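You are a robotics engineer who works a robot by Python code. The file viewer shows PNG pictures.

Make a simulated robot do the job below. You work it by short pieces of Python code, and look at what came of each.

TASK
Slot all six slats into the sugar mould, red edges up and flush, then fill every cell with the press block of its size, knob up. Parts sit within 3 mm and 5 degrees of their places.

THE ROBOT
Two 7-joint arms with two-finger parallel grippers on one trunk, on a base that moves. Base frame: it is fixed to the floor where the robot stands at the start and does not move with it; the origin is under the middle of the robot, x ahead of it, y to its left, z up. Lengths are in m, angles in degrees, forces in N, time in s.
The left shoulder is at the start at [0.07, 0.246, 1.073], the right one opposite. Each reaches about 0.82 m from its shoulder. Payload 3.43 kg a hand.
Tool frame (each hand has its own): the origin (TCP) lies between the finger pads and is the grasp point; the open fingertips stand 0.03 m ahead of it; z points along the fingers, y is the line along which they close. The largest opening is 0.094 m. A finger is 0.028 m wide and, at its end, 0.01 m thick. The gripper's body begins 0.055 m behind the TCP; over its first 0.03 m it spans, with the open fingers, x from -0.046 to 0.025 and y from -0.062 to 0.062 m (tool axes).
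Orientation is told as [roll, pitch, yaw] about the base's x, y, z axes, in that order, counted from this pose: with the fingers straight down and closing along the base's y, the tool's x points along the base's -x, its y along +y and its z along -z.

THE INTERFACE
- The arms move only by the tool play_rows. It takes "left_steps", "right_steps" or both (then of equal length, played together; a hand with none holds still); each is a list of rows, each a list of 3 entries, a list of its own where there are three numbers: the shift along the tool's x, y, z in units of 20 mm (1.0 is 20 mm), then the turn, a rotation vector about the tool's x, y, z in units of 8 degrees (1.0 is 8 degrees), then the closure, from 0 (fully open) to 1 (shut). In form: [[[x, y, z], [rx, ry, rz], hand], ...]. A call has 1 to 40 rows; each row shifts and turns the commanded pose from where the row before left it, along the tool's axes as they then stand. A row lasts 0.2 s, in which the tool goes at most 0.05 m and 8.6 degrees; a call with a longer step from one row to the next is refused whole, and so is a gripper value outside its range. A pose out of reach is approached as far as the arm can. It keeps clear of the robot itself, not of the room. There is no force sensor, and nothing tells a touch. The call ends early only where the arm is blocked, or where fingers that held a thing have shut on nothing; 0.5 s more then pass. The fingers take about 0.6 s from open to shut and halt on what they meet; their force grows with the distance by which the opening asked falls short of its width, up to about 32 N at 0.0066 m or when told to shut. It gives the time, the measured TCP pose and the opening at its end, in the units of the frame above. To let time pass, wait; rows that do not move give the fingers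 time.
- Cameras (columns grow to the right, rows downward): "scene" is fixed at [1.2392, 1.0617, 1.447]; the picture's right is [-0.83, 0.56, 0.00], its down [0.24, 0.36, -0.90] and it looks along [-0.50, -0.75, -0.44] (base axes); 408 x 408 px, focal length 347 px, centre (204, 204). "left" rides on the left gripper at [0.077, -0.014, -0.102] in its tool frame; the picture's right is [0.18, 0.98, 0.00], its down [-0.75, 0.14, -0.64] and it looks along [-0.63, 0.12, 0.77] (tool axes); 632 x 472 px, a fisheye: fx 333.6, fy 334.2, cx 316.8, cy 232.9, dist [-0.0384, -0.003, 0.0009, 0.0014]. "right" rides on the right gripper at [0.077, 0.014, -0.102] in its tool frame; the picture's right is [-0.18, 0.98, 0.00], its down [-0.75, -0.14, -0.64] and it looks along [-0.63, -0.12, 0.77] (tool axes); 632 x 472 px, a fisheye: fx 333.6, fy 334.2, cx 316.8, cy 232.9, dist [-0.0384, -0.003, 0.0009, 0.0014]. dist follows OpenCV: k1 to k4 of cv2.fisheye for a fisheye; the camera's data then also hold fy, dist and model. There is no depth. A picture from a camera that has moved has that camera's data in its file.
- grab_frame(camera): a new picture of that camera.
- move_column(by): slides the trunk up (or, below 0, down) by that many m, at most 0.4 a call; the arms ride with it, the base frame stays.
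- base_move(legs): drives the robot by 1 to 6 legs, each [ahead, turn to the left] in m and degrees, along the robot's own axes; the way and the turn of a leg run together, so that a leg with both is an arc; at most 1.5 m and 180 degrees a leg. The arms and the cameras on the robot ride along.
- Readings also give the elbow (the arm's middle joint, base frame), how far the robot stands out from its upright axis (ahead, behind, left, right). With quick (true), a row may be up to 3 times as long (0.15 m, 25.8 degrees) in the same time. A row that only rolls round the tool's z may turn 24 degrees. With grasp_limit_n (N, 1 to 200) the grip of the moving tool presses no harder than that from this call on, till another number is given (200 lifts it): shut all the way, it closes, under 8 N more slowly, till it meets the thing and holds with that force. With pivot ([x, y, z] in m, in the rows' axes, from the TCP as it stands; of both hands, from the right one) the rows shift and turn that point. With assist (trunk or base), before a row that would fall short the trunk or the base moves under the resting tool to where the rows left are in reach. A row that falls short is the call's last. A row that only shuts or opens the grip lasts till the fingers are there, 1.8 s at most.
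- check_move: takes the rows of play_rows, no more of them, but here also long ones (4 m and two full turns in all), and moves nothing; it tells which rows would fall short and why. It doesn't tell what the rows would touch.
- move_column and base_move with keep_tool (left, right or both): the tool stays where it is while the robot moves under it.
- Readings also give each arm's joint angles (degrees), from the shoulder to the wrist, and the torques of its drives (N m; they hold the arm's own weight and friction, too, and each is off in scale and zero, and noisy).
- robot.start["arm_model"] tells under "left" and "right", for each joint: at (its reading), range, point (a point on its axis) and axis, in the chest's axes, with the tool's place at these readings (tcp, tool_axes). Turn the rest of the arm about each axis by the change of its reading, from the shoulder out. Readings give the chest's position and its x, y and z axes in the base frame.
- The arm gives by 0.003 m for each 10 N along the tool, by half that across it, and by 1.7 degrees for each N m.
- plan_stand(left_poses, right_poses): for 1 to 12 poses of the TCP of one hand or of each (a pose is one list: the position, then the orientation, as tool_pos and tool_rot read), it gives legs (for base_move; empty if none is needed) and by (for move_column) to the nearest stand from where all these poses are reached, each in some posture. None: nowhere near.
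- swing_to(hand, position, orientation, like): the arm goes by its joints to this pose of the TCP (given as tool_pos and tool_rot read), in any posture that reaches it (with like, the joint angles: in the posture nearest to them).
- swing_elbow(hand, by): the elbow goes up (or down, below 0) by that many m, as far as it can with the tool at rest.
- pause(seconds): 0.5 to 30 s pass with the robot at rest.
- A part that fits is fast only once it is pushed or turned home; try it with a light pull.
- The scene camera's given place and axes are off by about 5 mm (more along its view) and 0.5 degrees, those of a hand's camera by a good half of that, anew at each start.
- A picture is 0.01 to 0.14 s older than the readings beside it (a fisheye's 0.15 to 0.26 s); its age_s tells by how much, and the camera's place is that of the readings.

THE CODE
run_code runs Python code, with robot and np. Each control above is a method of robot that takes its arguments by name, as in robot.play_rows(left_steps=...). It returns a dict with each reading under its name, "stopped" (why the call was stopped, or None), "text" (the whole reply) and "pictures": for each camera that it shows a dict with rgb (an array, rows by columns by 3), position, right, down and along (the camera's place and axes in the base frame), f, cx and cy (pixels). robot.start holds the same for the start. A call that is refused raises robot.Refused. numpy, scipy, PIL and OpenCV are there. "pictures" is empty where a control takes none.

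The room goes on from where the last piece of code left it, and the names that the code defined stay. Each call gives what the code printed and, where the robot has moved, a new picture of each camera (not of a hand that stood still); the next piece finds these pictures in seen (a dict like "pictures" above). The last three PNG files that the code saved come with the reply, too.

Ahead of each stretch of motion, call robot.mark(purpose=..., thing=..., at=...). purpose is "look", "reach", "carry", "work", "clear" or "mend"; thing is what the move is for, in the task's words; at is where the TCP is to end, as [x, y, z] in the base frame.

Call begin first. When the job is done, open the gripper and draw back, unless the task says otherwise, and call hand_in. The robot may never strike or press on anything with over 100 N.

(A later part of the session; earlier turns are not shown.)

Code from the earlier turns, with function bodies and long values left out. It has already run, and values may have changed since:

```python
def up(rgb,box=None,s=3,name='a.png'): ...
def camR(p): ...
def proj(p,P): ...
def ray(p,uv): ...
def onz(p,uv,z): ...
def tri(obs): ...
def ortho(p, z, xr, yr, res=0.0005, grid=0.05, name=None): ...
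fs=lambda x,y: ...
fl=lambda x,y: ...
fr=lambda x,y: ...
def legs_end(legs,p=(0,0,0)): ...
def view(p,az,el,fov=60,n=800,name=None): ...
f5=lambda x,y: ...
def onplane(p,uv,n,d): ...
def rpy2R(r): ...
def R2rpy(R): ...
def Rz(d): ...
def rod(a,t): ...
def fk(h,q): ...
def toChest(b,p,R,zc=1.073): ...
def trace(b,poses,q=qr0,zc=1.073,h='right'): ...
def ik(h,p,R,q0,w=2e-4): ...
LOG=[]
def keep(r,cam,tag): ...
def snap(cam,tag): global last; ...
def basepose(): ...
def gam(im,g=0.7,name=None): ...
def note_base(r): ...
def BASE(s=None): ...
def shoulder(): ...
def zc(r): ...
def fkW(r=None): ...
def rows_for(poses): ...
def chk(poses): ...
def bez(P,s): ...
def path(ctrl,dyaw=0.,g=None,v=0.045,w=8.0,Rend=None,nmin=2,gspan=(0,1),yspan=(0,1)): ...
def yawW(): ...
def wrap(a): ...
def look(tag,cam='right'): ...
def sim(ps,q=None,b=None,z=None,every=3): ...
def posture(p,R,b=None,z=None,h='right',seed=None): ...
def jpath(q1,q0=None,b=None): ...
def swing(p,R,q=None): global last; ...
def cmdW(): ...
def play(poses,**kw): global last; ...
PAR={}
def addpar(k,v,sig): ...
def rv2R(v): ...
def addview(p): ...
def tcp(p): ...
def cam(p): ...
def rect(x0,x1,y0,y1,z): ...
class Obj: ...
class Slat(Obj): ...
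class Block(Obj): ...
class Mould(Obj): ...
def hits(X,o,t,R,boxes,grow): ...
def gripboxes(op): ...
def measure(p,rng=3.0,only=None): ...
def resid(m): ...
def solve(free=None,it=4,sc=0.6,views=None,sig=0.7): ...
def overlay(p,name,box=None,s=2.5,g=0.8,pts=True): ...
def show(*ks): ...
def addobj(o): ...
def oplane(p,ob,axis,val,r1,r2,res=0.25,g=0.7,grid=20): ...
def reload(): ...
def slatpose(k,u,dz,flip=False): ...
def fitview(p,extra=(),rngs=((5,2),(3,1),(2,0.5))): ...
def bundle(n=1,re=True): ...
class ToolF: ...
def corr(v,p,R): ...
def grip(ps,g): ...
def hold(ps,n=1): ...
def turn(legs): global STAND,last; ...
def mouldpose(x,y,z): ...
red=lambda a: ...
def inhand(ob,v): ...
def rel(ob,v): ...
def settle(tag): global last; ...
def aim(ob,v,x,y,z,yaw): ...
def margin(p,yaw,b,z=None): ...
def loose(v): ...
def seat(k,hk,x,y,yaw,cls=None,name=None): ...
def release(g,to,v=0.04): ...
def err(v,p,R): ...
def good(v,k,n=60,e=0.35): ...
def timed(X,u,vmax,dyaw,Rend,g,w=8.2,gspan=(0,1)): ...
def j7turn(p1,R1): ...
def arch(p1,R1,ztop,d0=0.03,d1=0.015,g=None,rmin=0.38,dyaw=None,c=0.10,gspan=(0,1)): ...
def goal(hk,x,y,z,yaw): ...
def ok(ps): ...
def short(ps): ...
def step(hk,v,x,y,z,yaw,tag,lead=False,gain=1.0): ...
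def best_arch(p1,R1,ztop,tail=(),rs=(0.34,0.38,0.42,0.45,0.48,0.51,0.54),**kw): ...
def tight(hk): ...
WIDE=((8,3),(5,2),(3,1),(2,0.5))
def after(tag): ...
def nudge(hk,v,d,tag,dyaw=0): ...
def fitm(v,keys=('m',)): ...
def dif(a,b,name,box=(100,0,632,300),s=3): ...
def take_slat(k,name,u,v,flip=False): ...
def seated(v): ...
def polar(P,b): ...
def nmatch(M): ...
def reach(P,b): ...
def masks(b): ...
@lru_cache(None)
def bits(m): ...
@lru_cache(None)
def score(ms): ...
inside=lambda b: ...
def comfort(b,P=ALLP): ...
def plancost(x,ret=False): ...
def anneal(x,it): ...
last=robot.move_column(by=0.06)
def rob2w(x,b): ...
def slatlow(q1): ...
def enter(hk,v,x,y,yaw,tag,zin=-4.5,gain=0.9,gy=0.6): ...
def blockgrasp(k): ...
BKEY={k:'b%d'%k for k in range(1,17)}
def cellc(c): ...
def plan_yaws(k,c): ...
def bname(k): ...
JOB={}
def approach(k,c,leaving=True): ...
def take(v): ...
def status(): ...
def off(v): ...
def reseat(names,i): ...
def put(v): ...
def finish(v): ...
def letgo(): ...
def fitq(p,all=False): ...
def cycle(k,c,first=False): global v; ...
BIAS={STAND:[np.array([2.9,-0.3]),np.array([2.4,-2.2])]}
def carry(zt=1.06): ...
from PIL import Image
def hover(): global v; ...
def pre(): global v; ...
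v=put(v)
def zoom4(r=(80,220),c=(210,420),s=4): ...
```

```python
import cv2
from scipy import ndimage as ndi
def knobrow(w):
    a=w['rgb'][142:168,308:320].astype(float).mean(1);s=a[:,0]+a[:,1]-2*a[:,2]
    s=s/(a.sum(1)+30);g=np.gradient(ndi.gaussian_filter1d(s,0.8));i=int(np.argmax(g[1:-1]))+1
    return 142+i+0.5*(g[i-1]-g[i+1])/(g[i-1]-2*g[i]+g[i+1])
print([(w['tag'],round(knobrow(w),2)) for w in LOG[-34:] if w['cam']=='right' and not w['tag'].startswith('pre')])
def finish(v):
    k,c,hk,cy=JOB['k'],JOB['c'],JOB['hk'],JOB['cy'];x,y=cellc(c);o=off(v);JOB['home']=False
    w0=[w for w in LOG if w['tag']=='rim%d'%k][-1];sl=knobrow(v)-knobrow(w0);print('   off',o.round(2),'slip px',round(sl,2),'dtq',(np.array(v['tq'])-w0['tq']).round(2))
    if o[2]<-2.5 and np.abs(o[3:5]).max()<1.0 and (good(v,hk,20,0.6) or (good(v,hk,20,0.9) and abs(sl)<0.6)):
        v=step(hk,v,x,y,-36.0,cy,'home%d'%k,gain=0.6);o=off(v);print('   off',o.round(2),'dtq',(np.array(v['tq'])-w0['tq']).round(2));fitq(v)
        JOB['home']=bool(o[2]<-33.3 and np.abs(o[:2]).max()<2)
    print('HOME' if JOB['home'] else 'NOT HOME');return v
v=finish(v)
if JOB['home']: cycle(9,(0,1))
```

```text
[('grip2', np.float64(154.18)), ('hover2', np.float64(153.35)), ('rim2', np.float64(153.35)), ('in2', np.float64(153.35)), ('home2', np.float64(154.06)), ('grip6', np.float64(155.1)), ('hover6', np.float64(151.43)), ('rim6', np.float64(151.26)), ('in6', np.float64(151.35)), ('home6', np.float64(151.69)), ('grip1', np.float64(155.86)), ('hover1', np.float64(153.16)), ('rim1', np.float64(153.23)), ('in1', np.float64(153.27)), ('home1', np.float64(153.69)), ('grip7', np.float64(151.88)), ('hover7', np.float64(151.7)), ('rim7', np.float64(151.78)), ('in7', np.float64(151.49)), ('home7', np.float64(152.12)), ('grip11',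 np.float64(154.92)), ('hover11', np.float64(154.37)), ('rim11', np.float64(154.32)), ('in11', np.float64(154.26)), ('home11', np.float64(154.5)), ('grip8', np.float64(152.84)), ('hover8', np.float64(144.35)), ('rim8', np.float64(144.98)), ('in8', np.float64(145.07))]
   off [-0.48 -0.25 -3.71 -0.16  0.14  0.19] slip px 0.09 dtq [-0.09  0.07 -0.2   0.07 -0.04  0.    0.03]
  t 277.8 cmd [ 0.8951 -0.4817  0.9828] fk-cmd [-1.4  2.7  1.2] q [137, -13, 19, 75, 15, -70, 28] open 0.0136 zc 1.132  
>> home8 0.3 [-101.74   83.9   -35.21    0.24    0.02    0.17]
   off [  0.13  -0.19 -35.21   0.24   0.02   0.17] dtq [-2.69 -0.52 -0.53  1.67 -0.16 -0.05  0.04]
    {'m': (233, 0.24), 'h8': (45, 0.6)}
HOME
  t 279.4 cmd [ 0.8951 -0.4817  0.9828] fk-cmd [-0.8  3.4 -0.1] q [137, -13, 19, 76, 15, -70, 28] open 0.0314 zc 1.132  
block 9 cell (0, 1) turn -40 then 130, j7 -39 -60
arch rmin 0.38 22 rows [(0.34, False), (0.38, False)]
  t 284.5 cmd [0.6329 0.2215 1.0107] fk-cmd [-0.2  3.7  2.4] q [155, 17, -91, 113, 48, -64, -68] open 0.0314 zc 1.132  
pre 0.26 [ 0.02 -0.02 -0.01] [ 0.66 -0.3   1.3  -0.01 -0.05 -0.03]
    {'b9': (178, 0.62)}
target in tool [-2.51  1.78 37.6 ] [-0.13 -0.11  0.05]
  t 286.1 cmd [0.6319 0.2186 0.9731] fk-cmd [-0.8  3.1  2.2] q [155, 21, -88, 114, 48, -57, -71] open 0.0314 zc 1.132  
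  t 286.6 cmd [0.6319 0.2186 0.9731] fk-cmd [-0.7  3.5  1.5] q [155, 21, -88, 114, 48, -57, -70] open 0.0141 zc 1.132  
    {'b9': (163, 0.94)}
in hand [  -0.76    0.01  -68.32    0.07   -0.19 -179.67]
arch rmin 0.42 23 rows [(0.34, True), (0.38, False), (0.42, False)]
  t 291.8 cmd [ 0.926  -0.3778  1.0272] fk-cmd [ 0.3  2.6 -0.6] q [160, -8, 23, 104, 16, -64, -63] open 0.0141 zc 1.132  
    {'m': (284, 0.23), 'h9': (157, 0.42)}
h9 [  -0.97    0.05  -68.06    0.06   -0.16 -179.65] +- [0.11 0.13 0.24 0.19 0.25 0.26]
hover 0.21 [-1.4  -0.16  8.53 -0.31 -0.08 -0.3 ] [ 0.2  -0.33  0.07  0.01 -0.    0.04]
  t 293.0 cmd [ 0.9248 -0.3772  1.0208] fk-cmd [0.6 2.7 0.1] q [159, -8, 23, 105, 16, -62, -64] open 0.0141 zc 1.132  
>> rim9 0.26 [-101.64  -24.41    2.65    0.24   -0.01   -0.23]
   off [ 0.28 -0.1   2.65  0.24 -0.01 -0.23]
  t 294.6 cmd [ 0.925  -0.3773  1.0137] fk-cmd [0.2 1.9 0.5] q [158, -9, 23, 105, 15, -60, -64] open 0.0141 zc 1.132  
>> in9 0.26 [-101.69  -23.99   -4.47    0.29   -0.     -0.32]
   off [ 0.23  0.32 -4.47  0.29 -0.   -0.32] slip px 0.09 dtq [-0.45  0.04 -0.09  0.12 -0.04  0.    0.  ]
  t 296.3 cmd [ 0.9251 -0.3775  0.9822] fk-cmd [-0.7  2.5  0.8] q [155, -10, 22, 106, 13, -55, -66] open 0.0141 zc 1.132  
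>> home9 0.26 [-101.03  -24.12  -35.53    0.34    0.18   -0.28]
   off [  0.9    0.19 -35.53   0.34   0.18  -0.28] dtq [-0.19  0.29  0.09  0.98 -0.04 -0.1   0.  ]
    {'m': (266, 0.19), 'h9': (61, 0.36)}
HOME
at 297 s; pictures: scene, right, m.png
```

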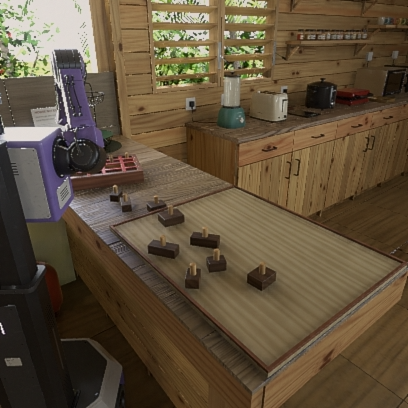

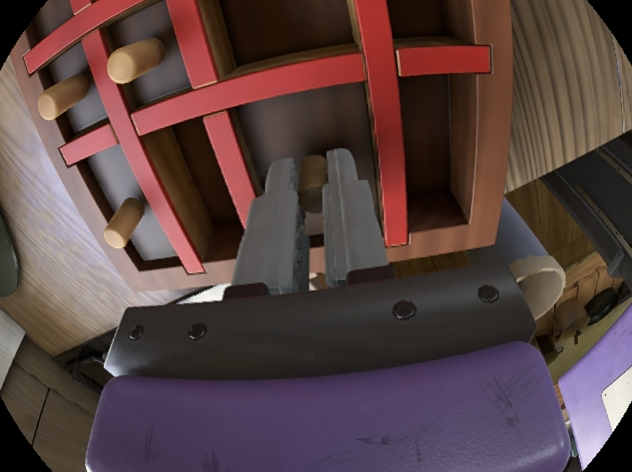

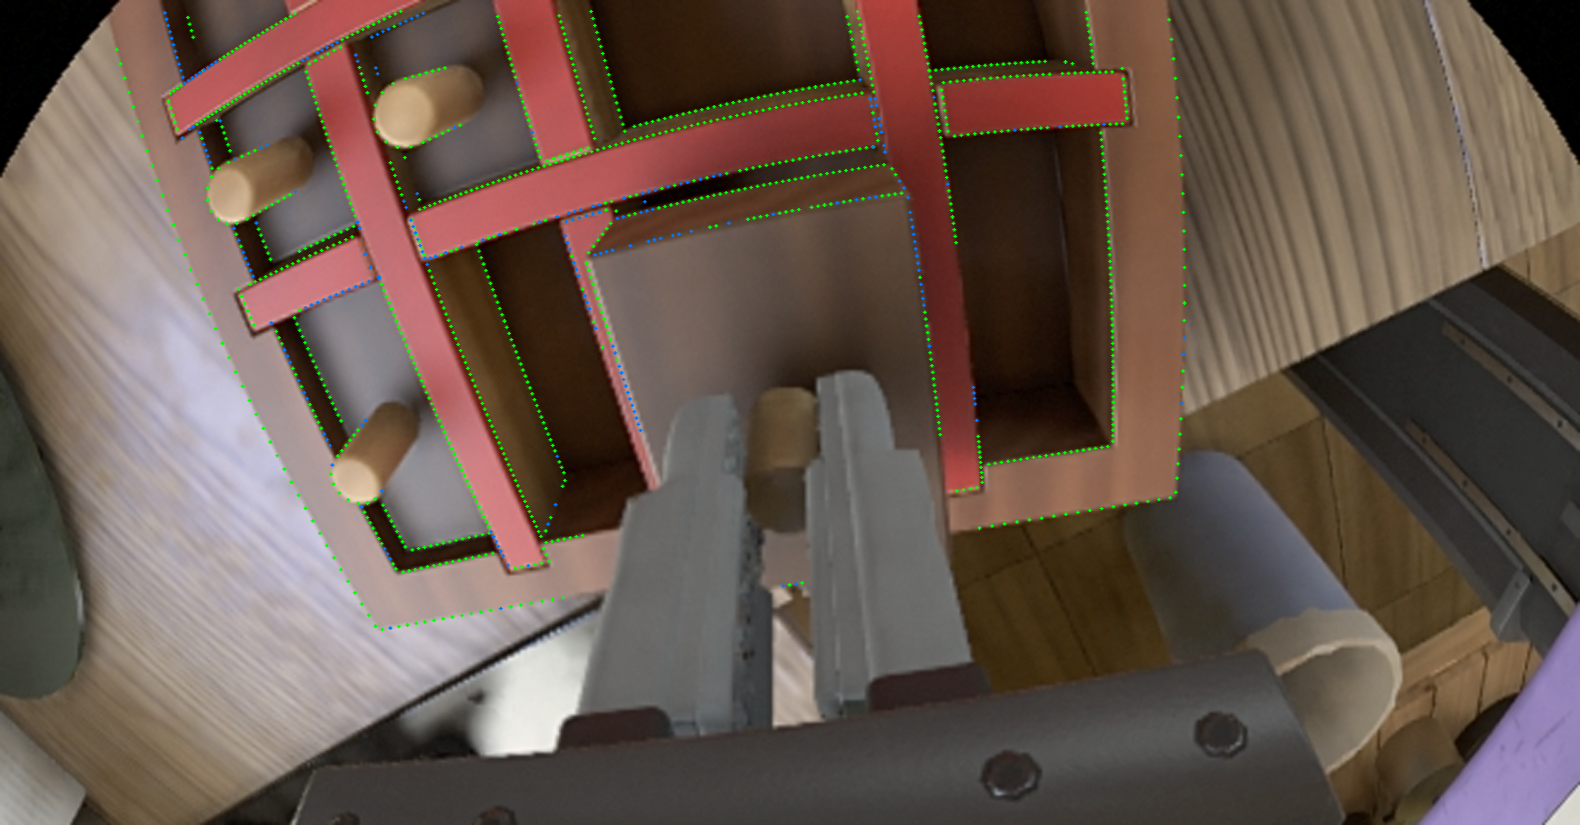

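```python
cycle(12,(0,2))
```

```text
t 297.3 cmd [ 0.9251 -0.3775  0.9822] fk-cmd [-1.3  2.6  0.7] q [155, -10, 22, 106, 13, -55, -66] open 0.0319 zc 1.132  
block 12 cell (0, 2) turn -124 then 34, j7 -79 23
arch rmin 0.38 27 rows [(0.34, False), (0.38, False)]
  t 303.4 cmd [0.7609 0.3522 1.0107] fk-cmd [0.1 2.2 0.6] q [155, 30, -119, 116, 62, -69, -109] open 0.0319 zc 1.132  
pre 0.22 [ 0.02 -0.03  0.08] [ 0.91  0.52  0.47  0.08 -0.    0.03]
    {'b12': (161, 0.37)}
target in tool [-2.58  0.14 35.57] [-0.09 -0.25 -0.2 ]
  t 305.0 cmd [0.7591 0.3505 0.9751] fk-cmd [0.7 2.4 1.9] q [153, 34, -116, 117, 67, -66, -114] open 0.0319 zc 1.132  
  t 305.5 cmd [0.7591 0.3505 0.9751] fk-cmd [1.3 2.  1.5] q [153, 34, -116, 117, 67, -66, -114] open 0.0137 zc 1.132  
    {'b12': (151, 0.29)}
in hand [  0.09  -0.2  -69.62  -0.15   0.28  90.18]
arch rmin 0.42 29 rows [(0.34, True), (0.38, False), (0.42, False)]
  t 312.3 cmd [ 0.908  -0.435   1.0285] fk-cmd [0.5 1.9 1.1] q [149, -9, 22, 88, 15, -70, 30] open 0.0136 zc 1.132  
    {'m': (272, 0.21), 'h12': (174, 0.42)}
h12 [ -0.12  -0.24 -69.48  -0.13   0.41  90.37] +- [0.11 0.09 0.21 0.19 0.24 0.23]
hover 0.19 [-2.04  0.13  9.27  0.23 -0.22 -0.14] [ 0.9   0.2   0.12  0.03 -0.02  0.02]
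  t 313.8 cmd [ 0.9066 -0.4342  1.0214] fk-cmd [ 0.4  2.9 -0.6] q [149, -10, 22, 89, 14, -68, 29] open 0.0136 zc 1.132  
>> rim12 0.22 [-101.09   35.81    1.97   -0.      0.2  -179.83]
   off [ 0.78 -0.07  1.97 -0.    0.2   0.17]
  t 315.4 cmd [ 0.9072 -0.4345  1.0149] fk-cmd [-0.   2.   0.9] q [148, -10, 22, 89, 14, -67, 29] open 0.0136 zc 1.132  
>> in12 0.24 [-101.21   36.31   -4.34    0.02    0.17 -179.94]
   off [ 0.66  0.42 -4.34  0.02  0.17  0.06] slip px 0.09 dtq [-0.11 -0.19 -0.03  0.07  0.01  0.05  0.03]
  t 317.2 cmd [ 0.9074 -0.4342  0.9833] fk-cmd [-1.8  2.6  1.5] q [145, -11, 21, 91, 13, -62, 27] open 0.0136 zc 1.132  
>> home12 0.27 [-100.61   36.02  -34.68    0.09    0.02 -179.99]
   off [  1.26   0.14 -34.68   0.09   0.02   0.01] dtq [ 0.03  0.15 -1.28  0.34 -0.43 -0.15 -0.07]
    {'m': (189, 0.27), 'h12': (47, 0.3)}
HOME
at 318 s; pictures: scene, right, m.png
```

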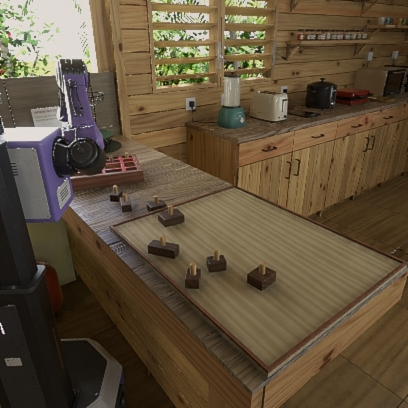

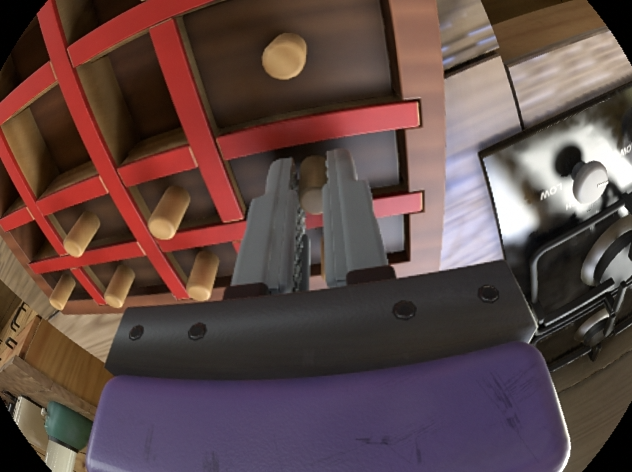

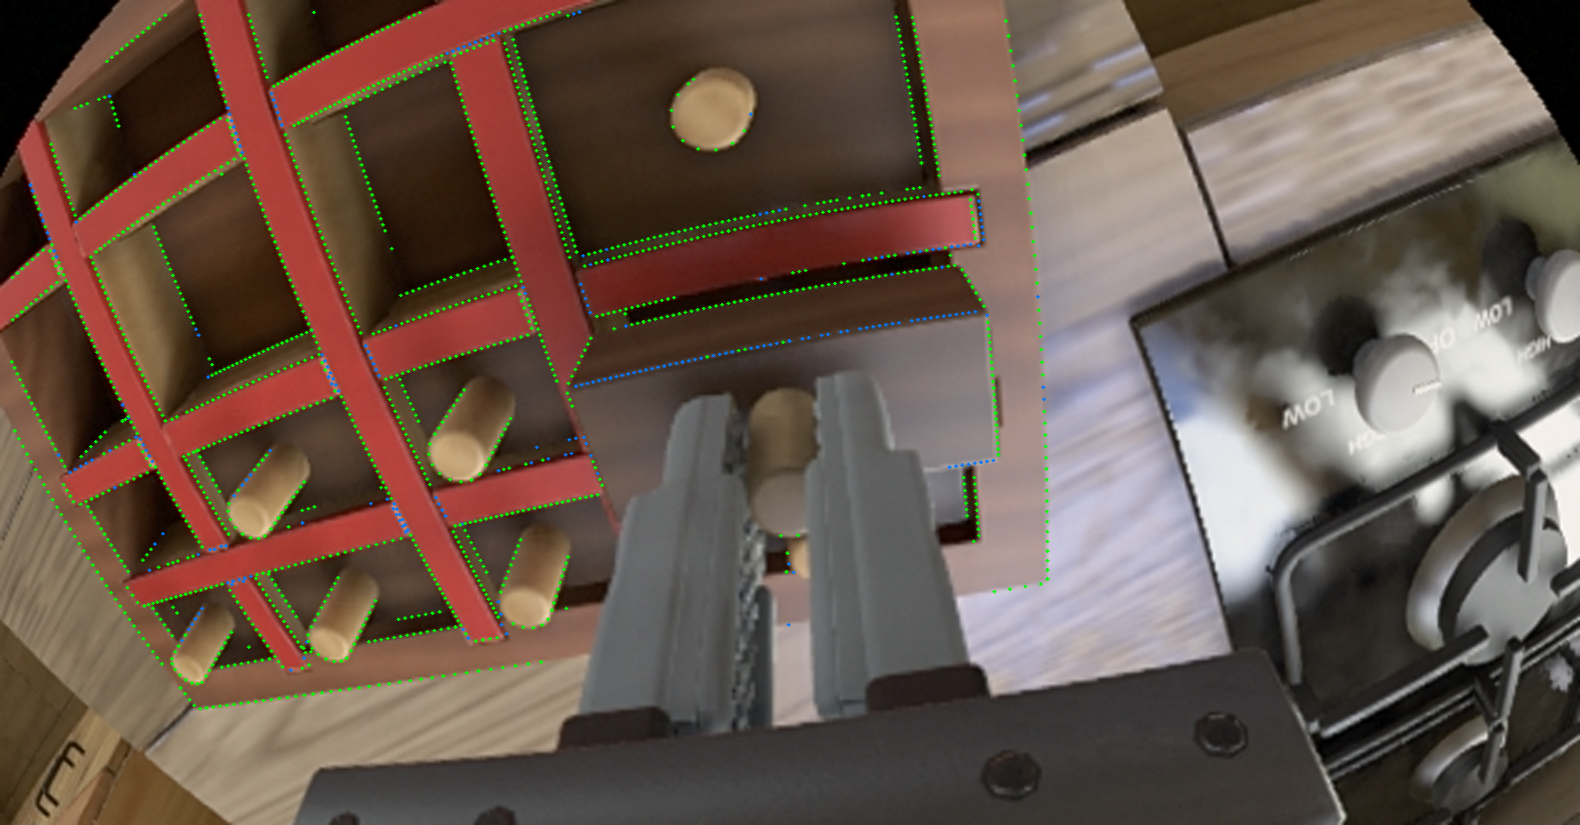

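```python
RB=[3,4,5,10,13,14,15,16];RC=[(0,0),(1,0),(2,0),(3,0),(1,1),(2,1),(3,1),(3,2)]
PB=np.array([blockgrasp(k)[:2] for k in RB]);PC=np.array([mouldpose(*cellc(c),0)[:2] for c in RC])
def tab(b):
    b=np.array(b,float);r,az=polar(PB,b);cf=comfort(b,PB);print(b.round(3));print('  ',' '.join('%d:%.2f/%.0f(%.1f)'%t for t in zip(RB,r,az,cf)))
    r,az=polar(PC,b);cf=comfort(b,PC);print('  ',' '.join('%s:%.2f/%.0f(%.1f)'%(('%d%d'%c,)+t) for c,t in zip(RC,zip(r,az,cf))))
for b in [BASE(),(1.226,-0.024,223.5),(1.341,0.091,226),(1.341,0.091,252)]: tab(b)
import itertools
G=np.array([(x,y,h) for x in np.arange(1.225,1.365,0.01) for y in np.arange(-0.15,0.3,0.01) for h in np.arange(205,275,1.5)])
CB=np.array([comfort(b,PB) for b in G]);CC=np.array([comfort(b,PC) for b in G])
best=[]
for pa in itertools.permutations([(1,0),(3,0),(3,2)]):
  for pb in itertools.permutations([(1,1),(3,1)]):
    asg={3:pa[0],14:pa[1],15:pa[2],5:pb[0],16:pb[1],4:(2,0),10:(2,1),13:(0,0)}
    M=np.array([np.minimum(CB[:,i],CC[:,RC.index(asg[k])]) for i,k in enumerate(RB)]).T
    keep=M.max(1)>-0.5;Mk=M[keep];Gk=G[keep];sc={}
    for m in range(1,256):
        idx=[i for i in range(8) if m>>i&1];s=Mk[:,idx].min(1);j=s.argmax();sc[m]=(s[j],Gk[j])
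    for m in range(1,128):
        best.append((min(sc[m][0],sc[255-m][0]),sc[m][0],sc[255-m][0],[(RB[i],asg[RB[i]]) for i in range(8) if m>>i&1],sc[m][1],[(RB[i],asg[RB[i]]) for i in range(8) if not m>>i&1],sc[255-m][1]))
best.sort(key=lambda t:-t[0])
for b in best[:8]: print(np.round(b[:3],2),*b[3:])
```

```text
[  1.226  -0.024 238.614]
   3:0.20/-7(-3.2) 4:0.15/-29(-6.5) 5:0.21/-61(-2.9) 10:0.24/-91(-1.5) 13:0.30/-130(-0.8) 14:0.46/-126(-0.4) 15:0.45/-136(-1.5) 16:0.58/-124(-2.2)
   00:0.36/25(0.9) 10:0.36/13(2.0) 20:0.37/2(2.3) 30:0.39/-8(3.1) 11:0.42/13(2.1) 21:0.43/4(3.0) 31:0.45/-5(3.9) 32:0.51/-3(3.6)
[  1.226  -0.024 223.5  ]
   3:0.27/12(-1.0) 4:0.21/-3(-3.2) 5:0.24/-31(-3.3) 10:0.24/-59(-2.0) 13:0.25/-104(-1.1) 14:0.41/-104(2.1) 15:0.40/-116(0.8) 16:0.54/-104(1.0)
   00:0.43/38(-0.4) 10:0.43/27(0.7) 20:0.44/18(1.6) 30:0.46/9(2.5) 11:0.49/28(0.6) 21:0.50/19(1.5) 31:0.51/12(2.1) 32:0.57/13(1.3)
[  1.341   0.091 226.   ]
   3:0.42/5(2.9) 4:0.36/-4(1.9) 5:0.38/-21(2.1) 10:0.34/-39(0.4) 13:0.26/-72(-0.9) 14:0.40/-85(3.9) 15:0.36/-95(2.4) 16:0.52/-90(2.8)
   00:0.56/26(0.2) 10:0.57/18(0.9) 20:0.58/11(1.1) 30:0.61/4(-0.1) 11:0.63/19(-0.9) 21:0.64/12(-1.6) 31:0.66/6(-2.6) 32:0.72/8(-5.2)
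[  1.341   0.091 252.   ]
   3:0.32/-29(-0.8) 4:0.27/-43(-1.9) 5:0.32/-63(0.9) 10:0.32/-85(1.1) 13:0.30/-120(0.3) 14:0.46/-124(-0.3) 15:0.43/-134(-1.2) 16:0.58/-126(-2.5)
   00:0.44/-1(3.5) 10:0.45/-11(4.5) 20:0.48/-19(5.3) 30:0.51/-27(4.6) 11:0.51/-9(4.2) 21:0.53/-17(3.4) 31:0.56/-24(2.1) 32:0.61/-22(-0.3)
[1.03 1.25 1.03] [(5, (3, 1)), (10, (2, 1)), (13, (0, 0)), (15, (3, 2))] [  1.335  -0.13  220.   ] [(3, (1, 0)), (4, (2, 0)), (14, (3, 0)), (16, (1, 1))] [  1.355   0.03  226.   ]
[1.03 1.25 1.03] [(5, (3, 1)), (10, (2, 1)), (13, (0, 0)), (14, (3, 0)), (15, (3, 2))] [  1.335  -0.13  220.   ] [(3, (1, 0)), (4, (2, 0)), (16, (1, 1))] [  1.355   0.03  226.   ]
[1.03 1.36 1.03] [(5, (3, 1)), (10, (2, 1)), (13, (0, 0)), (14, (3, 2))] [  1.335  -0.14  220.   ] [(3, (1, 0)), (4, (2, 0)), (15, (3, 0)), (16, (1, 1))] [  1.355   0.03  226.   ]
[1.03 1.25 1.03] [(5, (3, 1)), (10, (2, 1)), (13, (0, 0)), (14, (3, 2)), (15, (3, 0))] [  1.335  -0.13  220.   ] [(3, (1, 0)), (4, (2, 0)), (16, (1, 1))] [  1.355   0.03  226.   ]
[1.03 1.25 1.03] [(5, (3, 1)), (10, (2, 1)), (13, (0, 0)), (15, (3, 2))] [  1.335  -0.13  220.   ] [(3, (3, 0)), (4, (2, 0)), (14, (1, 0)), (16, (1, 1))] [  1.355   0.03  226.   ]
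[1.03 1.25 1.03] [(5, (3, 1)), (10, (2, 1)), (13, (0, 0)), (14, (1, 0)), (15, (3, 2))] [  1.335  -0.13  220.   ] [(3, (3, 0)), (4, (2, 0)), (16, (1, 1))] [  1.355   0.03  226.   ]
[1.03 1.36 1.03] [(5, (3, 1)), (10, (2, 1)), (13, (0, 0)), (14, (3, 2))] [  1.335  -0.14  220.   ] [(3, (3, 0)), (4, (2, 0)), (15, (1, 0)), (16, (1, 1))] [  1.355   0.03  226.   ]
[1.03 1.25 1.03] [(5, (3, 1)), (10, (2, 1)), (13, (0, 0)), (14, (3, 2)), (15, (1, 0))] [  1.335  -0.13  220.   ] [(3, (3, 0)), (4, (2, 0)), (16, (1, 1))] [  1.355   0.03  226.   ]
at 318 s; pictures: none, as the robot has not moved
```

```python
seen_st={}
for w in LOG: seen_st[w['stand']]=np.round(w['base'],3)
print(seen_st)
print({k:(np.round(x,3) if not isinstance(x,(dict,str,type(None))) else x) for k,x in last.items() if k not in('pictures','text')})
from scipy.optimize import differential_evolution
ASG=[{3:pa[0],14:pa[1],15:pa[2],5:pb[0],16:pb[1],4:(2,0),10:(2,1),13:(0,0)} for pa in itertools.permutations([(1,0),(3,0),(3,2)]) for pb in itertools.permutations([(1,1),(3,1)])]
AI=np.array([[RC.index(a[k]) for k in RB] for a in ASG])
def evalp(x,stops,verbose=False):
    b=BASE();S=[];pen=0
    for i,l in enumerate(np.reshape(x,(-1,2))):
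        for f in(0.5,1):
            e=legs_end([l*f],b);pen+=100*max(0,1.222-e[0])+100*max(0,e[0]-1.365)+0.3*max(0,212-e[2])+0.3*max(0,e[2]-262)
        b=e;pen+=0.004*abs(l[1])+0.5*abs(l[0])
        if i in stops:S.append(b)
    cb=np.array([comfort(s,PB) for s in S]);cc=np.array([comfort(s,PC) for s in S])
    M=np.minimum(cb[:,None,:],cc[:,AI]);m=M.max(0);sc=m.min(1)+0.05*np.minimum(m,2).mean(1);j=sc.argmax()
    if verbose:
        print(np.reshape(x,(-1,2)).round(3).tolist(),[s.round(3) for s in S]);print([(k,ASG[j][k],int(M[:,j,i].argmax()),round(float(m[j,i]),1)) for i,k in enumerate(RB)])
    return pen-sc[j]
for n,stops in[(2,(0,1)),(3,(1,2)),(3,(0,2)),(3,(0,1,2))]:
    for seed in(0,1):
        r=differential_evolution(evalp,[(-0.25,0.2),(-45,45)]*n,args=(stops,),seed=seed,maxiter=60,popsize=14,polish=False);print(stops,round(-r.fun,2));evalp(r.x,stops,True)
```

```text
Traceback (most recent call last):
  File "code100", line 2, in <module>
    for w in LOG: seen_st[w['stand']]=np.round(w['base'],3)
                          ~^^^^^^^^^
KeyError: 'stand'
at 318 s; pictures: none, as the robot has not moved
```

```python
seen_st={}
for w in LOG:
    if 'stand' in w and 'base' in w: seen_st[w['stand']]=np.round(w['base'],3)
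print(seen_st)
print({k:x for k,x in last.items() if k not in('pictures','text')})
from scipy.optimize import differential_evolution
ASG=[{3:pa[0],14:pa[1],15:pa[2],5:pb[0],16:pb[1],4:(2,0),10:(2,1),13:(0,0)} for pa in itertools.permutations([(1,0),(3,0),(3,2)]) for pb in itertools.permutations([(1,1),(3,1)])]
AI=np.array([[RC.index(a[k]) for k in RB] for a in ASG]);b00=BASE()
def evalp(x,stops,verbose=False):
    b=b00;S_=[];pen=0
    for i,l in enumerate(np.reshape(x,(-1,2))):
        for f in(0.5,1):
            e=legs_end([l*f],b);pen+=100*max(0,1.222-e[0])+100*max(0,e[0]-1.365)+0.3*max(0,212-e[2])+0.3*max(0,e[2]-262)
        b=e;pen+=0.004*abs(l[1])+0.5*abs(l[0])
        if i in stops:S_.append(b)
    cb=np.array([comfort(s,PB) for s in S_]);cc=np.array([comfort(s,PC) for s in S_])
    M=np.minimum(cb[:,None,:],cc[:,AI]);m=M.max(0);sc=m.min(1)+0.05*np.minimum(m,2).mean(1);j=sc.argmax()
    if verbose:
        print(np.reshape(x,(-1,2)).round(3).tolist(),[s.round(3) for s in S_]);print([(k,ASG[j][k],int(M[:,j,i].argmax()),round(float(m[j,i]),1)) for i,k in enumerate(RB)])
    return pen-sc[j]
for n_,stops in[(2,(0,1)),(3,(1,2)),(3,(0,2)),(3,(0,1,2))]:
    for seed in(0,1):
        r_=differential_evolution(evalp,[(-0.25,0.2),(-45,45)]*n_,args=(stops,),seed=seed,maxiter=50,popsize=12,polish=False);print(stops,round(-r_.fun,2));evalp(r_.x,stops,True)
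```

```text
{0: array([   1.236,    0.204, -121.3  ]), 1: array([  1.236,   0.201, -90.1  ]), 2: array([   1.236,    0.206, -107.3  ]), 3: array([   1.233,    0.201, -131.7  ]), 4: array([   1.238,    0.203, -107.9  ]), 5: array([  1.238,   0.203, -85.8  ]), 6: array([   1.238,    0.204, -120.3  ]), 7: array([  1.233,   0.203, -64.   ]), 8: array([   1.225,   -0.023, -121.3  ])}
{'stopped': None, 't': 317.7, 'left_tool_pos': [1.1779, -0.6099, 1.2396], 'left_tool_rot': [-0.1, 0.0, -121.4], 'left_opening': 0.0938, 'left_joint angles': [154.5, 25.0, 33.0, 70.4, 7.1, -120.5, 60.1], 'left_joint torques': [20.51, -1.77, 4.17, -4.63, -0.14, -0.01, 0.1], 'left_elbow': [1.4202, -0.3861, 1.3676], 'right_tool_pos': [0.9061, -0.4331, 0.9839], 'right_tool_rot': [0.1, -0.4, -106.3], 'right_opening': 0.0136, 'right_joint angles': [145.3, -10.6, 20.7, 90.6, 12.6, -62.3, 27.0], 'right_joint torques': [18.51, 4.3, -0.48, -4.73, -0.47, -0.2, -0.04], 'right_elbow': [0.9367, -0.148, 1.349], 'trunk travel left (down, up)': [-0.712, 0.128], 'robot x, y, heading': [1.225, -0.023, -121.3], 'stands out': [0.584, 0.272, 0.431, 0.309], 'chest position': [1.227, -0.0252, 1.1315], 'chest axes': [[-0.522, -0.8529, 0.0], [0.8529, -0.522, -0.0005], [0.0004, -0.0002, 1.0]]}
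(0, 1) -0.36
[[-0.085, -17.555], [-0.035, 26.751]] [array([  1.28 ,   0.041, 221.059]), array([  1.3  ,   0.068, 247.81 ])]
[(3, (1, 0), 0, 0.6), (4, (2, 0), 0, -0.0), (5, (1, 1), 0, -0.1), (10, (2, 1), 1, -0.1), (13, (0, 0), 1, -0.1), (14, (3, 2), 1, -0.1), (15, (3, 0), 0, 1.7), (16, (3, 1), 0, -0.1)]
(0, 1) -0.32
[[0.004, -5.893], [-0.174, 7.687]] [array([  1.223,  -0.027, 232.721]), array([  1.319,   0.118, 240.409])]
[(3, (1, 0), 1, 2.2), (4, (2, 0), 1, -0.2), (5, (3, 1), 1, -0.2), (10, (2, 1), 1, -0.2), (13, (0, 0), 0, -0.2), (14, (3, 2), 0, 0.6), (15, (3, 0), 1, 0.5), (16, (1, 1), 1, 0.6)]
(1, 2) -0.31
[[-0.193, -22.18], [0.056, 31.81], [-0.074, -4.414]] [array([  1.321,   0.074, 248.245]), array([  1.351,   0.141, 243.831])]
[(3, (1, 0), 1, 3.0), (4, (2, 0), 1, 0.1), (5, (3, 1), 0, 0.1), (10, (2, 1), 0, 0.5), (13, (0, 0), 0, 0.2), (14, (3, 2), 0, 0.1), (15, (3, 0), 1, 0.6), (16, (1, 1), 1, 0.4)]
(1, 2) -0.11
[[-0.036, -23.488], [-0.1, 10.023], [0.003, 21.522]] [array([  1.327,   0.067, 225.149]), array([  1.325,   0.064, 246.67 ])]
[(3, (1, 0), 0, 1.0), (4, (2, 0), 0, 1.1), (5, (3, 1), 1, 0.2), (10, (2, 1), 1, 0.7), (13, (0, 0), 1, 0.4), (14, (3, 2), 1, 0.2), (15, (3, 0), 0, 1.0), (16, (1, 1), 0, 0.2)]
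(0, 2) -0.22
[[-0.119, -13.158], [-0.089, 19.926], [0.07, 3.496]] [array([  1.298,   0.069, 225.457]), array([  1.322,   0.078, 248.879])]
[(3, (1, 0), 0, 0.9), (4, (2, 0), 0, 0.4), (5, (3, 1), 1, 0.1), (10, (2, 1), 1, 0.5), (13, (0, 0), 1, 0.2), (14, (3, 2), 1, 0.0), (15, (3, 0), 0, 1.8), (16, (1, 1), 0, 0.2)]
(0, 2) -0.17
[[-0.12, -13.764], [-0.089, 5.922], [0.071, 17.411]] [array([  1.3 ,   0.07, 224.85]), array([  1.324,   0.075, 248.183])]
[(3, (1, 0), 0, 0.8), (4, (2, 0), 0, 0.6), (5, (3, 1), 1, 0.1), (10, (2, 1), 1, 0.6), (13, (0, 0), 1, 0.2), (14, (3, 2), 1, 0.1), (15, (3, 0), 0, 1.6), (16, (1, 1), 0, 0.1)]
(0, 1, 2) 0.15
[[-0.164, -3.476], [-0.025, 26.262], [0.195, -28.866]] [array([  1.315,   0.113, 235.138]), array([  1.324,   0.136, 261.4  ]), array([  1.249,  -0.041, 232.534])]
[(3, (1, 0), 0, 1.8), (4, (2, 0), 0, 0.5), (5, (3, 1), 1, 0.7), (10, (2, 1), 1, 0.6), (13, (0, 0), 2, 0.5), (14, (3, 2), 2, 0.7), (15, (3, 0), 0, 1.3), (16, (1, 1), 0, 0.5)]
(0, 1, 2) -0.16
[[-0.143, -25.127], [-0.034, 22.911], [0.05, 9.988]] [array([  1.324,   0.078, 213.487]), array([  1.348,   0.102, 236.398]), array([  1.325,   0.059, 246.386])]
[(3, (1, 0), 1, 2.3), (4, (2, 0), 1, 0.7), (5, (3, 1), 2, 0.2), (10, (2, 1), 2, 0.7), (13, (0, 0), 2, 0.5), (14, (3, 2), 2, 0.2), (15, (3, 0), 1, 1.3), (16, (1, 1), 1, 0.6)]
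at 318 s; pictures: none, as the robot has not moved
```

```python
for bounds in ([(-0.03,0.001),(-19,-10),(-0.2,-0.1),(-5,12),(-0.02,0.12),(12,34)],):
    for seed in (0,1):
        r_=differential_evolution(evalp,bounds,args=((0,1,2),),seed=seed,maxiter=80,popsize=14,polish=False);print(round(-r_.fun,2));evalp(r_.x,(0,1,2),True)
print(-evalp([0,-15.1,-0.16,2.7,0,26],(0,1,2),True))
p,R=cmdW()
for h in (238.6,230,223.5):
    print(h,(Rz(h-BASE()[2])@(np.array(last['left_tool_pos'])-[1.226,-0.024,0])+[1.226,-0.024,0]).round(3),(Rz(h-BASE()[2])@(p-[1.226,-0.024,0])+[1.226,-0.024,0]).round(3))
r_=robot.grab_frame(camera='left');Image.fromarray(r_['pictures']['left']['rgb']).save('l.png')
```

```text
0.48
[[0.001, -18.683], [-0.168, 5.09], [-0.019, 27.501]] [array([  1.225,  -0.024, 219.931]), array([  1.349,   0.089, 225.02 ]), array([  1.359,   0.106, 252.521])]
[(3, (1, 0), 1, 0.8), (4, (2, 0), 1, 0.7), (5, (1, 1), 2, 1.5), (10, (2, 1), 2, 1.6), (13, (0, 0), 2, 0.7), (14, (3, 0), 0, 2.1), (15, (3, 2), 0, 0.7), (16, (3, 1), 0, 1.6)]
0.47
[[0.001, -18.762], [-0.17, 5.608], [-0.02, 27.244]] [array([  1.225,  -0.024, 219.852]), array([  1.35,   0.09, 225.46]), array([  1.36 ,   0.107, 252.704])]
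[(3, (1, 0), 1, 0.8), (4, (2, 0), 1, 0.7), (5, (1, 1), 2, 1.5), (10, (2, 1), 2, 1.6), (13, (0, 0), 2, 0.7), (14, (3, 0), 0, 2.1), (15, (3, 2), 0, 0.7), (16, (3, 1), 0, 1.5)]
[[0.0, -15.1], [-0.16, 2.7], [0.0, 26.0]] [array([  1.226,  -0.024, 223.514]), array([  1.339,   0.089, 226.214]), array([  1.339,   0.089, 252.214])]
[(3, (1, 0), 1, 0.9), (4, (2, 0), 1, 1.2), (5, (1, 1), 2, 0.8), (10, (2, 1), 2, 1.1), (13, (0, 0), 2, 0.2), (14, (3, 0), 0, 2.1), (15, (3, 2), 0, 0.8), (16, (3, 1), 0, 1.0)]
0.019188411142610495
238.6 [ 1.178 -0.61   1.24 ] [ 0.907 -0.434  0.983]
230 [ 1.091 -0.596  1.24 ] [ 0.85  -0.382  0.983]
223.5 [ 1.027 -0.577  1.24 ] [ 0.811 -0.337  0.983]
at 318 s; pictures: l.png
```

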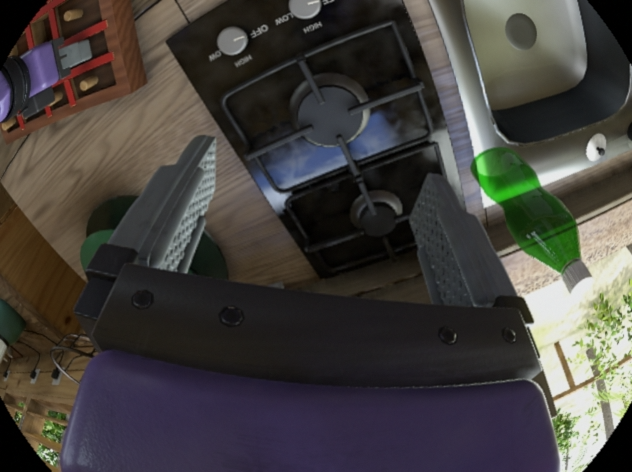

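```python
letgo();p,R=cmdW();play(path([p+[0,0,0.05],p+[-0.01,0.015,0.062]],v=0.035))
robot.mark(purpose='reach',thing=bname(14),at=blockgrasp(14).tolist())
turn([[0,222.3-BASE()[2]]]);print(last['stopped']);tab(BASE())
assert not last['stopped']
cycle(14,(3,2),first=True)
```

```text
t 318.3 cmd [ 0.9074 -0.4342  0.9833] fk-cmd [-2.1  2.6  1.8] q [145, -10, 21, 91, 13, -62, 27] open 0.0314 zc 1.132  
  t 319.7 cmd [ 0.8974 -0.4192  1.0453] fk-cmd [0.2 2.7 0.2] q [153, -7, 22, 92, 15, -71, 29] open 0.0314 zc 1.132  
base [  1.2275  -0.0254 222.2917]
  t 321.2 cmd [ 0.8014 -0.3126  1.0453] fk-cmd [ 0.9  2.8 -0.5] q [153, -7, 22, 92, 15, -71, 29] open 0.0314 zc 1.132  
None
[  1.228  -0.025 222.292]
   3:0.28/13(-0.8) 4:0.21/-2(-3.0) 5:0.25/-29(-3.1) 10:0.24/-57(-2.0) 13:0.25/-102(-1.1) 14:0.41/-102(2.4) 15:0.39/-114(1.0) 16:0.54/-102(1.2)
   00:0.43/38(-0.4) 10:0.43/28(0.6) 20:0.44/19(1.5) 30:0.46/10(2.4) 11:0.49/29(0.5) 21:0.50/20(1.4) 31:0.52/13(1.9) 32:0.58/14(1.1)
block 14 cell (3, 2) turn 11 then 5, j7 -106 5
arch rmin 0.38 22 rows [(0.34, False), (0.38, False)]
  t 326.0 cmd [0.8009 0.4645 1.0107] fk-cmd [4.1 5.2 1.4] q [156, 29, -108, 107, 56, -68, -137] open 0.0314 zc 1.132  
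Traceback (most recent call last):
  File "code93", line 3, in pre
    k=JOB['k'];bk=BKEY[k];v=settle('pre%d'%k);x0=PAR[bk].copy();fitview(v,(),WIDE);e=fitview(v,[bk],((3,1),(2,0.5)));print('pre',round(e,2),(PAR[bk]-x0).round(2),PAR['v%d'%v['i']].round(2));fitq(v)
                            ~~~~~~^^^^^^^^^^^
  File "code28", line 6, in settle
    last=robot.pause(seconds=0.5);note_base(last);return look(tag)
                                                         ~~~~^^^^^
  File "code14", line 62, in look
    p=snap(cam,tag);p['stand']=STAND;p['zc']=zc(last);p['cmd']=(CMD['p'].copy(),CMD['R'].copy());p['tq']=last['right_joint torques'];p['i']=len(LOG)-1;return p
  File "code10", line 15, in snap
    return keep(r,cam,tag)
TypeError: 'numpy.ndarray' object is not callable
at 327 s; pictures: scene, right, left
```

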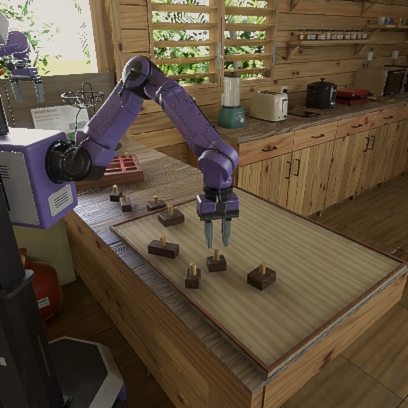

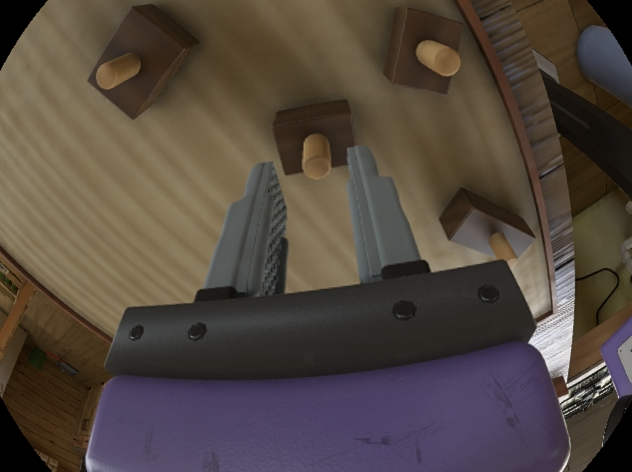

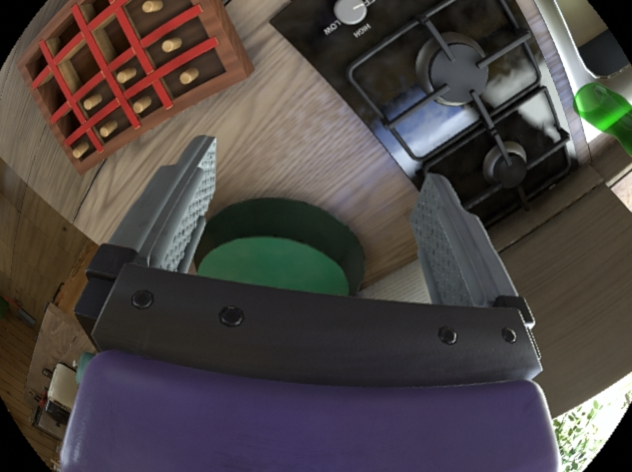

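```python
import dis,types
def _gl(co):
    out={i.argval for i in dis.get_instructions(co) if i.opname=='LOAD_GLOBAL'}
    for c_ in co.co_consts:
        if isinstance(c_,types.CodeType): out|=_gl(c_)
    return out
_mine={'keep','G','M','best','m','s','j','b','sc','idx','CB','CC','asg','pa','pb','tab','h','w','a','RB','RC','PB','PC','AI','ASG','Mk','Gk','f','ims','p','R','r_','n_','seed','stops','bounds','evalp','zoom4','knobrow','ndi','e','b00','seen_st','time','inspect','itertools','Image'}
_fs=[(n_,o_) for n_,o_ in list(globals().items()) if isinstance(o_,types.FunctionType) and o_.__code__.co_filename.startswith('code')]
for n_,o_ in list(globals().items()):
    if isinstance(o_,type): _fs+=[(n_+'.'+k_,f_) for k_,f_ in vars(o_).items() if isinstance(f_,types.FunctionType) and f_.__code__.co_filename.startswith('code')]
for n_,o_ in _fs:
    if _gl(o_.__code__)&_mine: print(n_,o_.__code__.co_filename,_gl(o_.__code__)&_mine)
dis.dis(snap)
print({k_:x_ for k_,x_ in LOG[-1].items() if k_!='rgb'})
r_=robot.grab_frame(camera='right');print({k_:x_ for k_,x_ in r_.items() if k_ not in('pictures','text')});print({k_:x_ for k_,x_ in r_['pictures']['right'].items() if k_!='rgb'})
print({k_:x_ for k_,x_ in LOG[2].items() if k_!='rgb'})
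```

```text
up code1 {'Image'}
ortho code2 {'Image'}
view code6 {'Image'}
snap code10 {'keep'}
gam code13 {'Image'}
look code14 {'time'}
finish code96 {'knobrow'}
zoom4 code95 {'Image'}
knobrow code96 {'ndi'}
tab code99 {'PB', 'RB', 'PC', 'RC'}
evalp code101 {'b00', 'RB', 'PC', 'PB', 'ASG', 'AI'}
 10           RESUME                   0

 12           LOAD_GLOBAL              0 (robot)
              LOAD_ATTR                3 (grab_frame + NULL|self)
              LOAD_FAST                0 (cam)
              LOAD_CONST               1 (('camera',))
              CALL_KW                  1
              STORE_FAST               2 (r)

 13           LOAD_CONST               2 ('right_tool_pos')
              LOAD_FAST                2 (r)
              CONTAINS_OP              0
              POP_JUMP_IF_FALSE        3 (to L1)
              LOAD_FAST                2 (r)
              STORE_GLOBAL             2 (last)
              JUMP_FORWARD            15 (to L2)

 14   L1:     BUILD_MAP                0
              LOAD_GLOBAL              4 (last)
              DICT_UPDATE              1
              LOAD_CONST               3 ('pictures')
              LOAD_FAST                2 (r)
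              LOAD_CONST               3 ('pictures')
              BINARY_SUBSCR
              BUILD_MAP                1
              DICT_UPDATE              1
              STORE_FAST               2 (r)

 15   L2:     LOAD_GLOBAL              7 (keep + NULL)
              LOAD_FAST_LOAD_FAST     32 (r, cam)
              LOAD_FAST                1 (tag)
              CALL                     3
              RETURN_VALUE
{'position': array([ 0.9419, -0.3605,  1.0843]), 'right': array([ 0.8911, -0.4538,  0.0022]), 'down': array([-0.3473, -0.6789,  0.6469]), 'along': array([-0.2921, -0.5772, -0.7626]), 'f': 333.6, 'cx': 316.8, 'cy': 232.9, 'fy': 334.2, 'dist': array([-0.0384, -0.003 ,  0.0009,  0.0014]), 'model': 'fisheye', 'age_s': 0.242, 'tag': 'home12', 'cam': 'right', 'tp': array([ 0.9061, -0.4331,  0.9839]), 'tR': array([[ 0.2807,  0.9598, -0.0003],
       [ 0.9598, -0.2807, -0.0072],
       [-0.007 ,  0.0017, -1.    ]]), 'open': 0.0136, 'q': [145.3, -10.6, 20.7, 90.6, 12.6, -62.3, 27.0], 'base': [1.225, -0.023, -121.3], 'chest': ([1.227, -0.0252, 1.1315], [[-0.522, -0.8529, 0.0], [0.8529, -0.522, -0.0005], [0.0004, -0.0002, 1.0]]), 'stand': 8, 'zc': 1.1321999999999999, 'cmd': (array([ 0.9074, -0.4342,  0.9833]), array([[ 0.2781,  0.9606, -0.0015],
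       [ 0.9605, -0.2781, -0.0086],
       [-0.0087,  0.001 , -1.    ]])), 'tq': [18.51, 4.3, -0.48, -4.73, -0.47, -0.2, -0.04], 'i': 122, 't0': array([ 0.9059, -0.4321,  0.9839]), 'R0': array([[ 0.2819,  0.9594, -0.0009],
       [ 0.9594, -0.2819, -0.0066],
       [-0.0066,  0.001 , -1.    ]])}
{'stopped': None, 'taken': ''}
{'position': array([0.8426, 0.5337, 1.1116]), 'right': array([ 0.8489, -0.5285, -0.0005]), 'down': array([-0.4064, -0.6534,  0.6387]), 'along': array([-0.3378, -0.5419, -0.7695]), 'f': 333.6, 'cx': 316.8, 'cy': 232.9, 'fy': 334.2, 'dist': array([-0.0384, -0.003 ,  0.0009,  0.0014]), 'model': 'fisheye', 'age_s': 0.232}
{'position': array([ 0.2557, -0.1147,  1.3526]), 'right': array([0.1817, 0.9834, 0.0022]), 'down': array([ 0.7525, -0.1404,  0.6435]), 'along': array([ 0.633 , -0.1153, -0.7654]), 'f': 333.6, 'cx': 316.8, 'cy': 232.9, 'fy': 334.2, 'dist': array([-0.0384, -0.003 ,  0.0009,  0.0014]), 'model': 'fisheye', 'age_s': 0.22, 'tag': 'start', 'cam': 'right', 'tp': array([ 0.334 , -0.1296,  1.2504]), 'tR': array([[-1.    , -0.0017,  0.0035],
       [-0.0017,  1.    ,  0.    ],
       [-0.0035,  0.    , -1.    ]]), 'open': 0.0943, 'q': [169.6, 31.0, 58.1, 94.8, 23.1, -133.0, 101.6], 'base': [-0.0012, 0.0017, -0.1], 'chest': ([-0.0008, -0.0007, 1.0732], [[1.0, 0.0, -0.0001], [0.0, 1.0, 0.0], [0.0001, 0.0, 1.0]]), 'i': 2, 't0': array([ 0.334 , -0.1296,  1.2504]), 'R0': array([[-1.    , -0.0025,  0.0022],
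       [-0.0025,  1.    ,  0.0018],
       [-0.0022,  0.0018, -1.    ]])}
at 327 s; pictures: none, as the robot has not moved
```

```python
def keep(r,cam,tag):
    p=dict(r['pictures'][cam]);p['tag']=tag;p['cam']=cam
    if cam!='scene':
        p.update(tp=np.array(r[cam+'_tool_pos']),tR=rpy2R(r[cam+'_tool_rot']),open=r[cam+'_opening'],q=r[cam+'_joint angles'])
    p['base']=r['robot x, y, heading'];p['chest']=(r['chest position'],r['chest axes']);LOG.append(p);return p
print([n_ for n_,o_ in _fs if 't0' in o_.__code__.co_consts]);print(LOG[0].keys())
def pre(wait=True):
    global v
    k=JOB['k'];bk=BKEY[k];v=(settle if wait else look)('pre%d'%k);x0=PAR[bk].copy();fitview(v,(),WIDE);e=fitview(v,[bk],((3,1),(2,0.5)));print('pre',round(e,2),(PAR[bk]-x0).round(2),PAR['v%d'%v['i']].round(2));fitq(v)
    assert (good(v,bk,60,0.5) or good(v,bk,90,0.78)) and np.abs(PAR['v%d'%v['i']][:3]).max()<5,'block not where expected';return v
try: v=pre(False)
finally: overlay(v,'r.png')
```

```text
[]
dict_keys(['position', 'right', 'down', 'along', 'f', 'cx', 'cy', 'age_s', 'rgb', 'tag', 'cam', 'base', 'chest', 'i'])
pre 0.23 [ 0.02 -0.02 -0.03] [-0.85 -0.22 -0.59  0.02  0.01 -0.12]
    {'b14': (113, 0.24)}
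at 327 s; pictures: r.png
```

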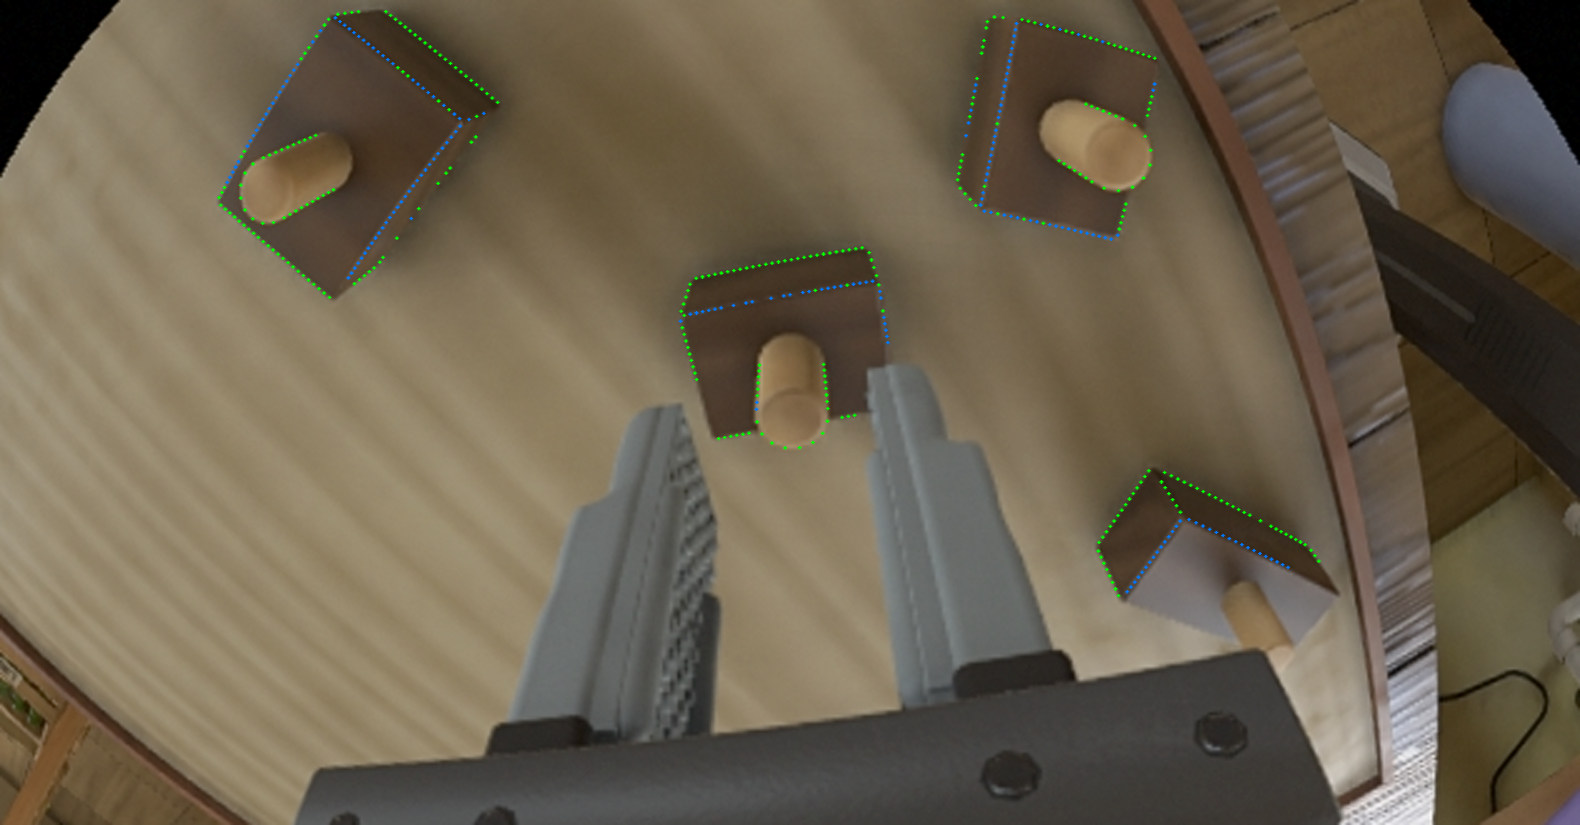

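```python
print(BIAS, BASE(), 't0' in v)
v=take(v);v=carry();overlay(v,'m.png');v=put(v)
```

```text
{8: [array([ 2.9, -0.3]), array([ 2.4, -2.2]), array([ 3.2321, -0.2339]), array([ 1.401 , -0.7621]), array([ 1.803 , -2.3394]), array([ 1.3553, -1.8425]), array([ 0.1177, -1.8097]), array([-0.9468, -1.8681])]} [  1.2275  -0.025  222.2957] True
target in tool [-3.32  0.08 35.42] [ 0.   -0.27 -0.08]
  t 327.8 cmd [0.8    0.4615 0.9753] fk-cmd [2.3 4.  0.5] q [153, 33, -105, 109, 61, -65, -142] open 0.0314 zc 1.132  
  t 328.3 cmd [0.8    0.4615 0.9753] fk-cmd [2.1 4.5 1.1] q [153, 33, -105, 109, 61, -65, -142] open 0.0134 zc 1.132  
    {'b14': (89, 0.77)}
in hand [ -1.49   0.99 -68.96  -0.06   0.08  89.77]
arch rmin 0.38 25 rows [(0.34, False), (0.38, False)]
  t 333.9 cmd [ 0.6936 -0.3745  1.0278] fk-cmd [ 2.7  3.6 -0.4] q [129, -14, 5, 55, 30, -87, 6] open 0.0134 zc 1.132  
    {'m': (204, 0.38), 'h14': (88, 0.27)}
h14 [ -1.72  -0.03 -68.84  -0.06   0.21  89.67] +- [0.14 0.13 0.26 0.19 0.27 0.45]
hover 0.22 [-1.84 -1.75  8.47  0.29 -0.09 -0.14] [ 0.12 -1.71 -0.72  0.09  0.06  0.01]
  t 335.4 cmd [ 0.6918 -0.3752  1.0216] fk-cmd [1.3 3.4 0.3] q [129, -14, 5, 55, 30, -86, 5] open 0.0134 zc 1.132  
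>> rim14 0.29 [ 120.49   36.75    1.99    0.11   -0.03 -179.78]
   off [ 0.57  0.43  1.99  0.11 -0.03  0.22]
  t 336.9 cmd [ 0.6924 -0.375   1.0151] fk-cmd [0.2 3.3 0.3] q [128, -14, 5, 55, 30, -85, 5] open 0.0134 zc 1.132  
>> in14 0.27 [ 120.51   36.93   -4.76    0.22   -0.02 -179.73]
   off [ 0.59  0.61 -4.76  0.22 -0.02  0.27] slip px -0.01 dtq [ 0.32  0.09 -0.14 -0.01  0.05  0.02 -0.01]
NOT HOME
at 337 s; pictures: scene, right, m.png
```

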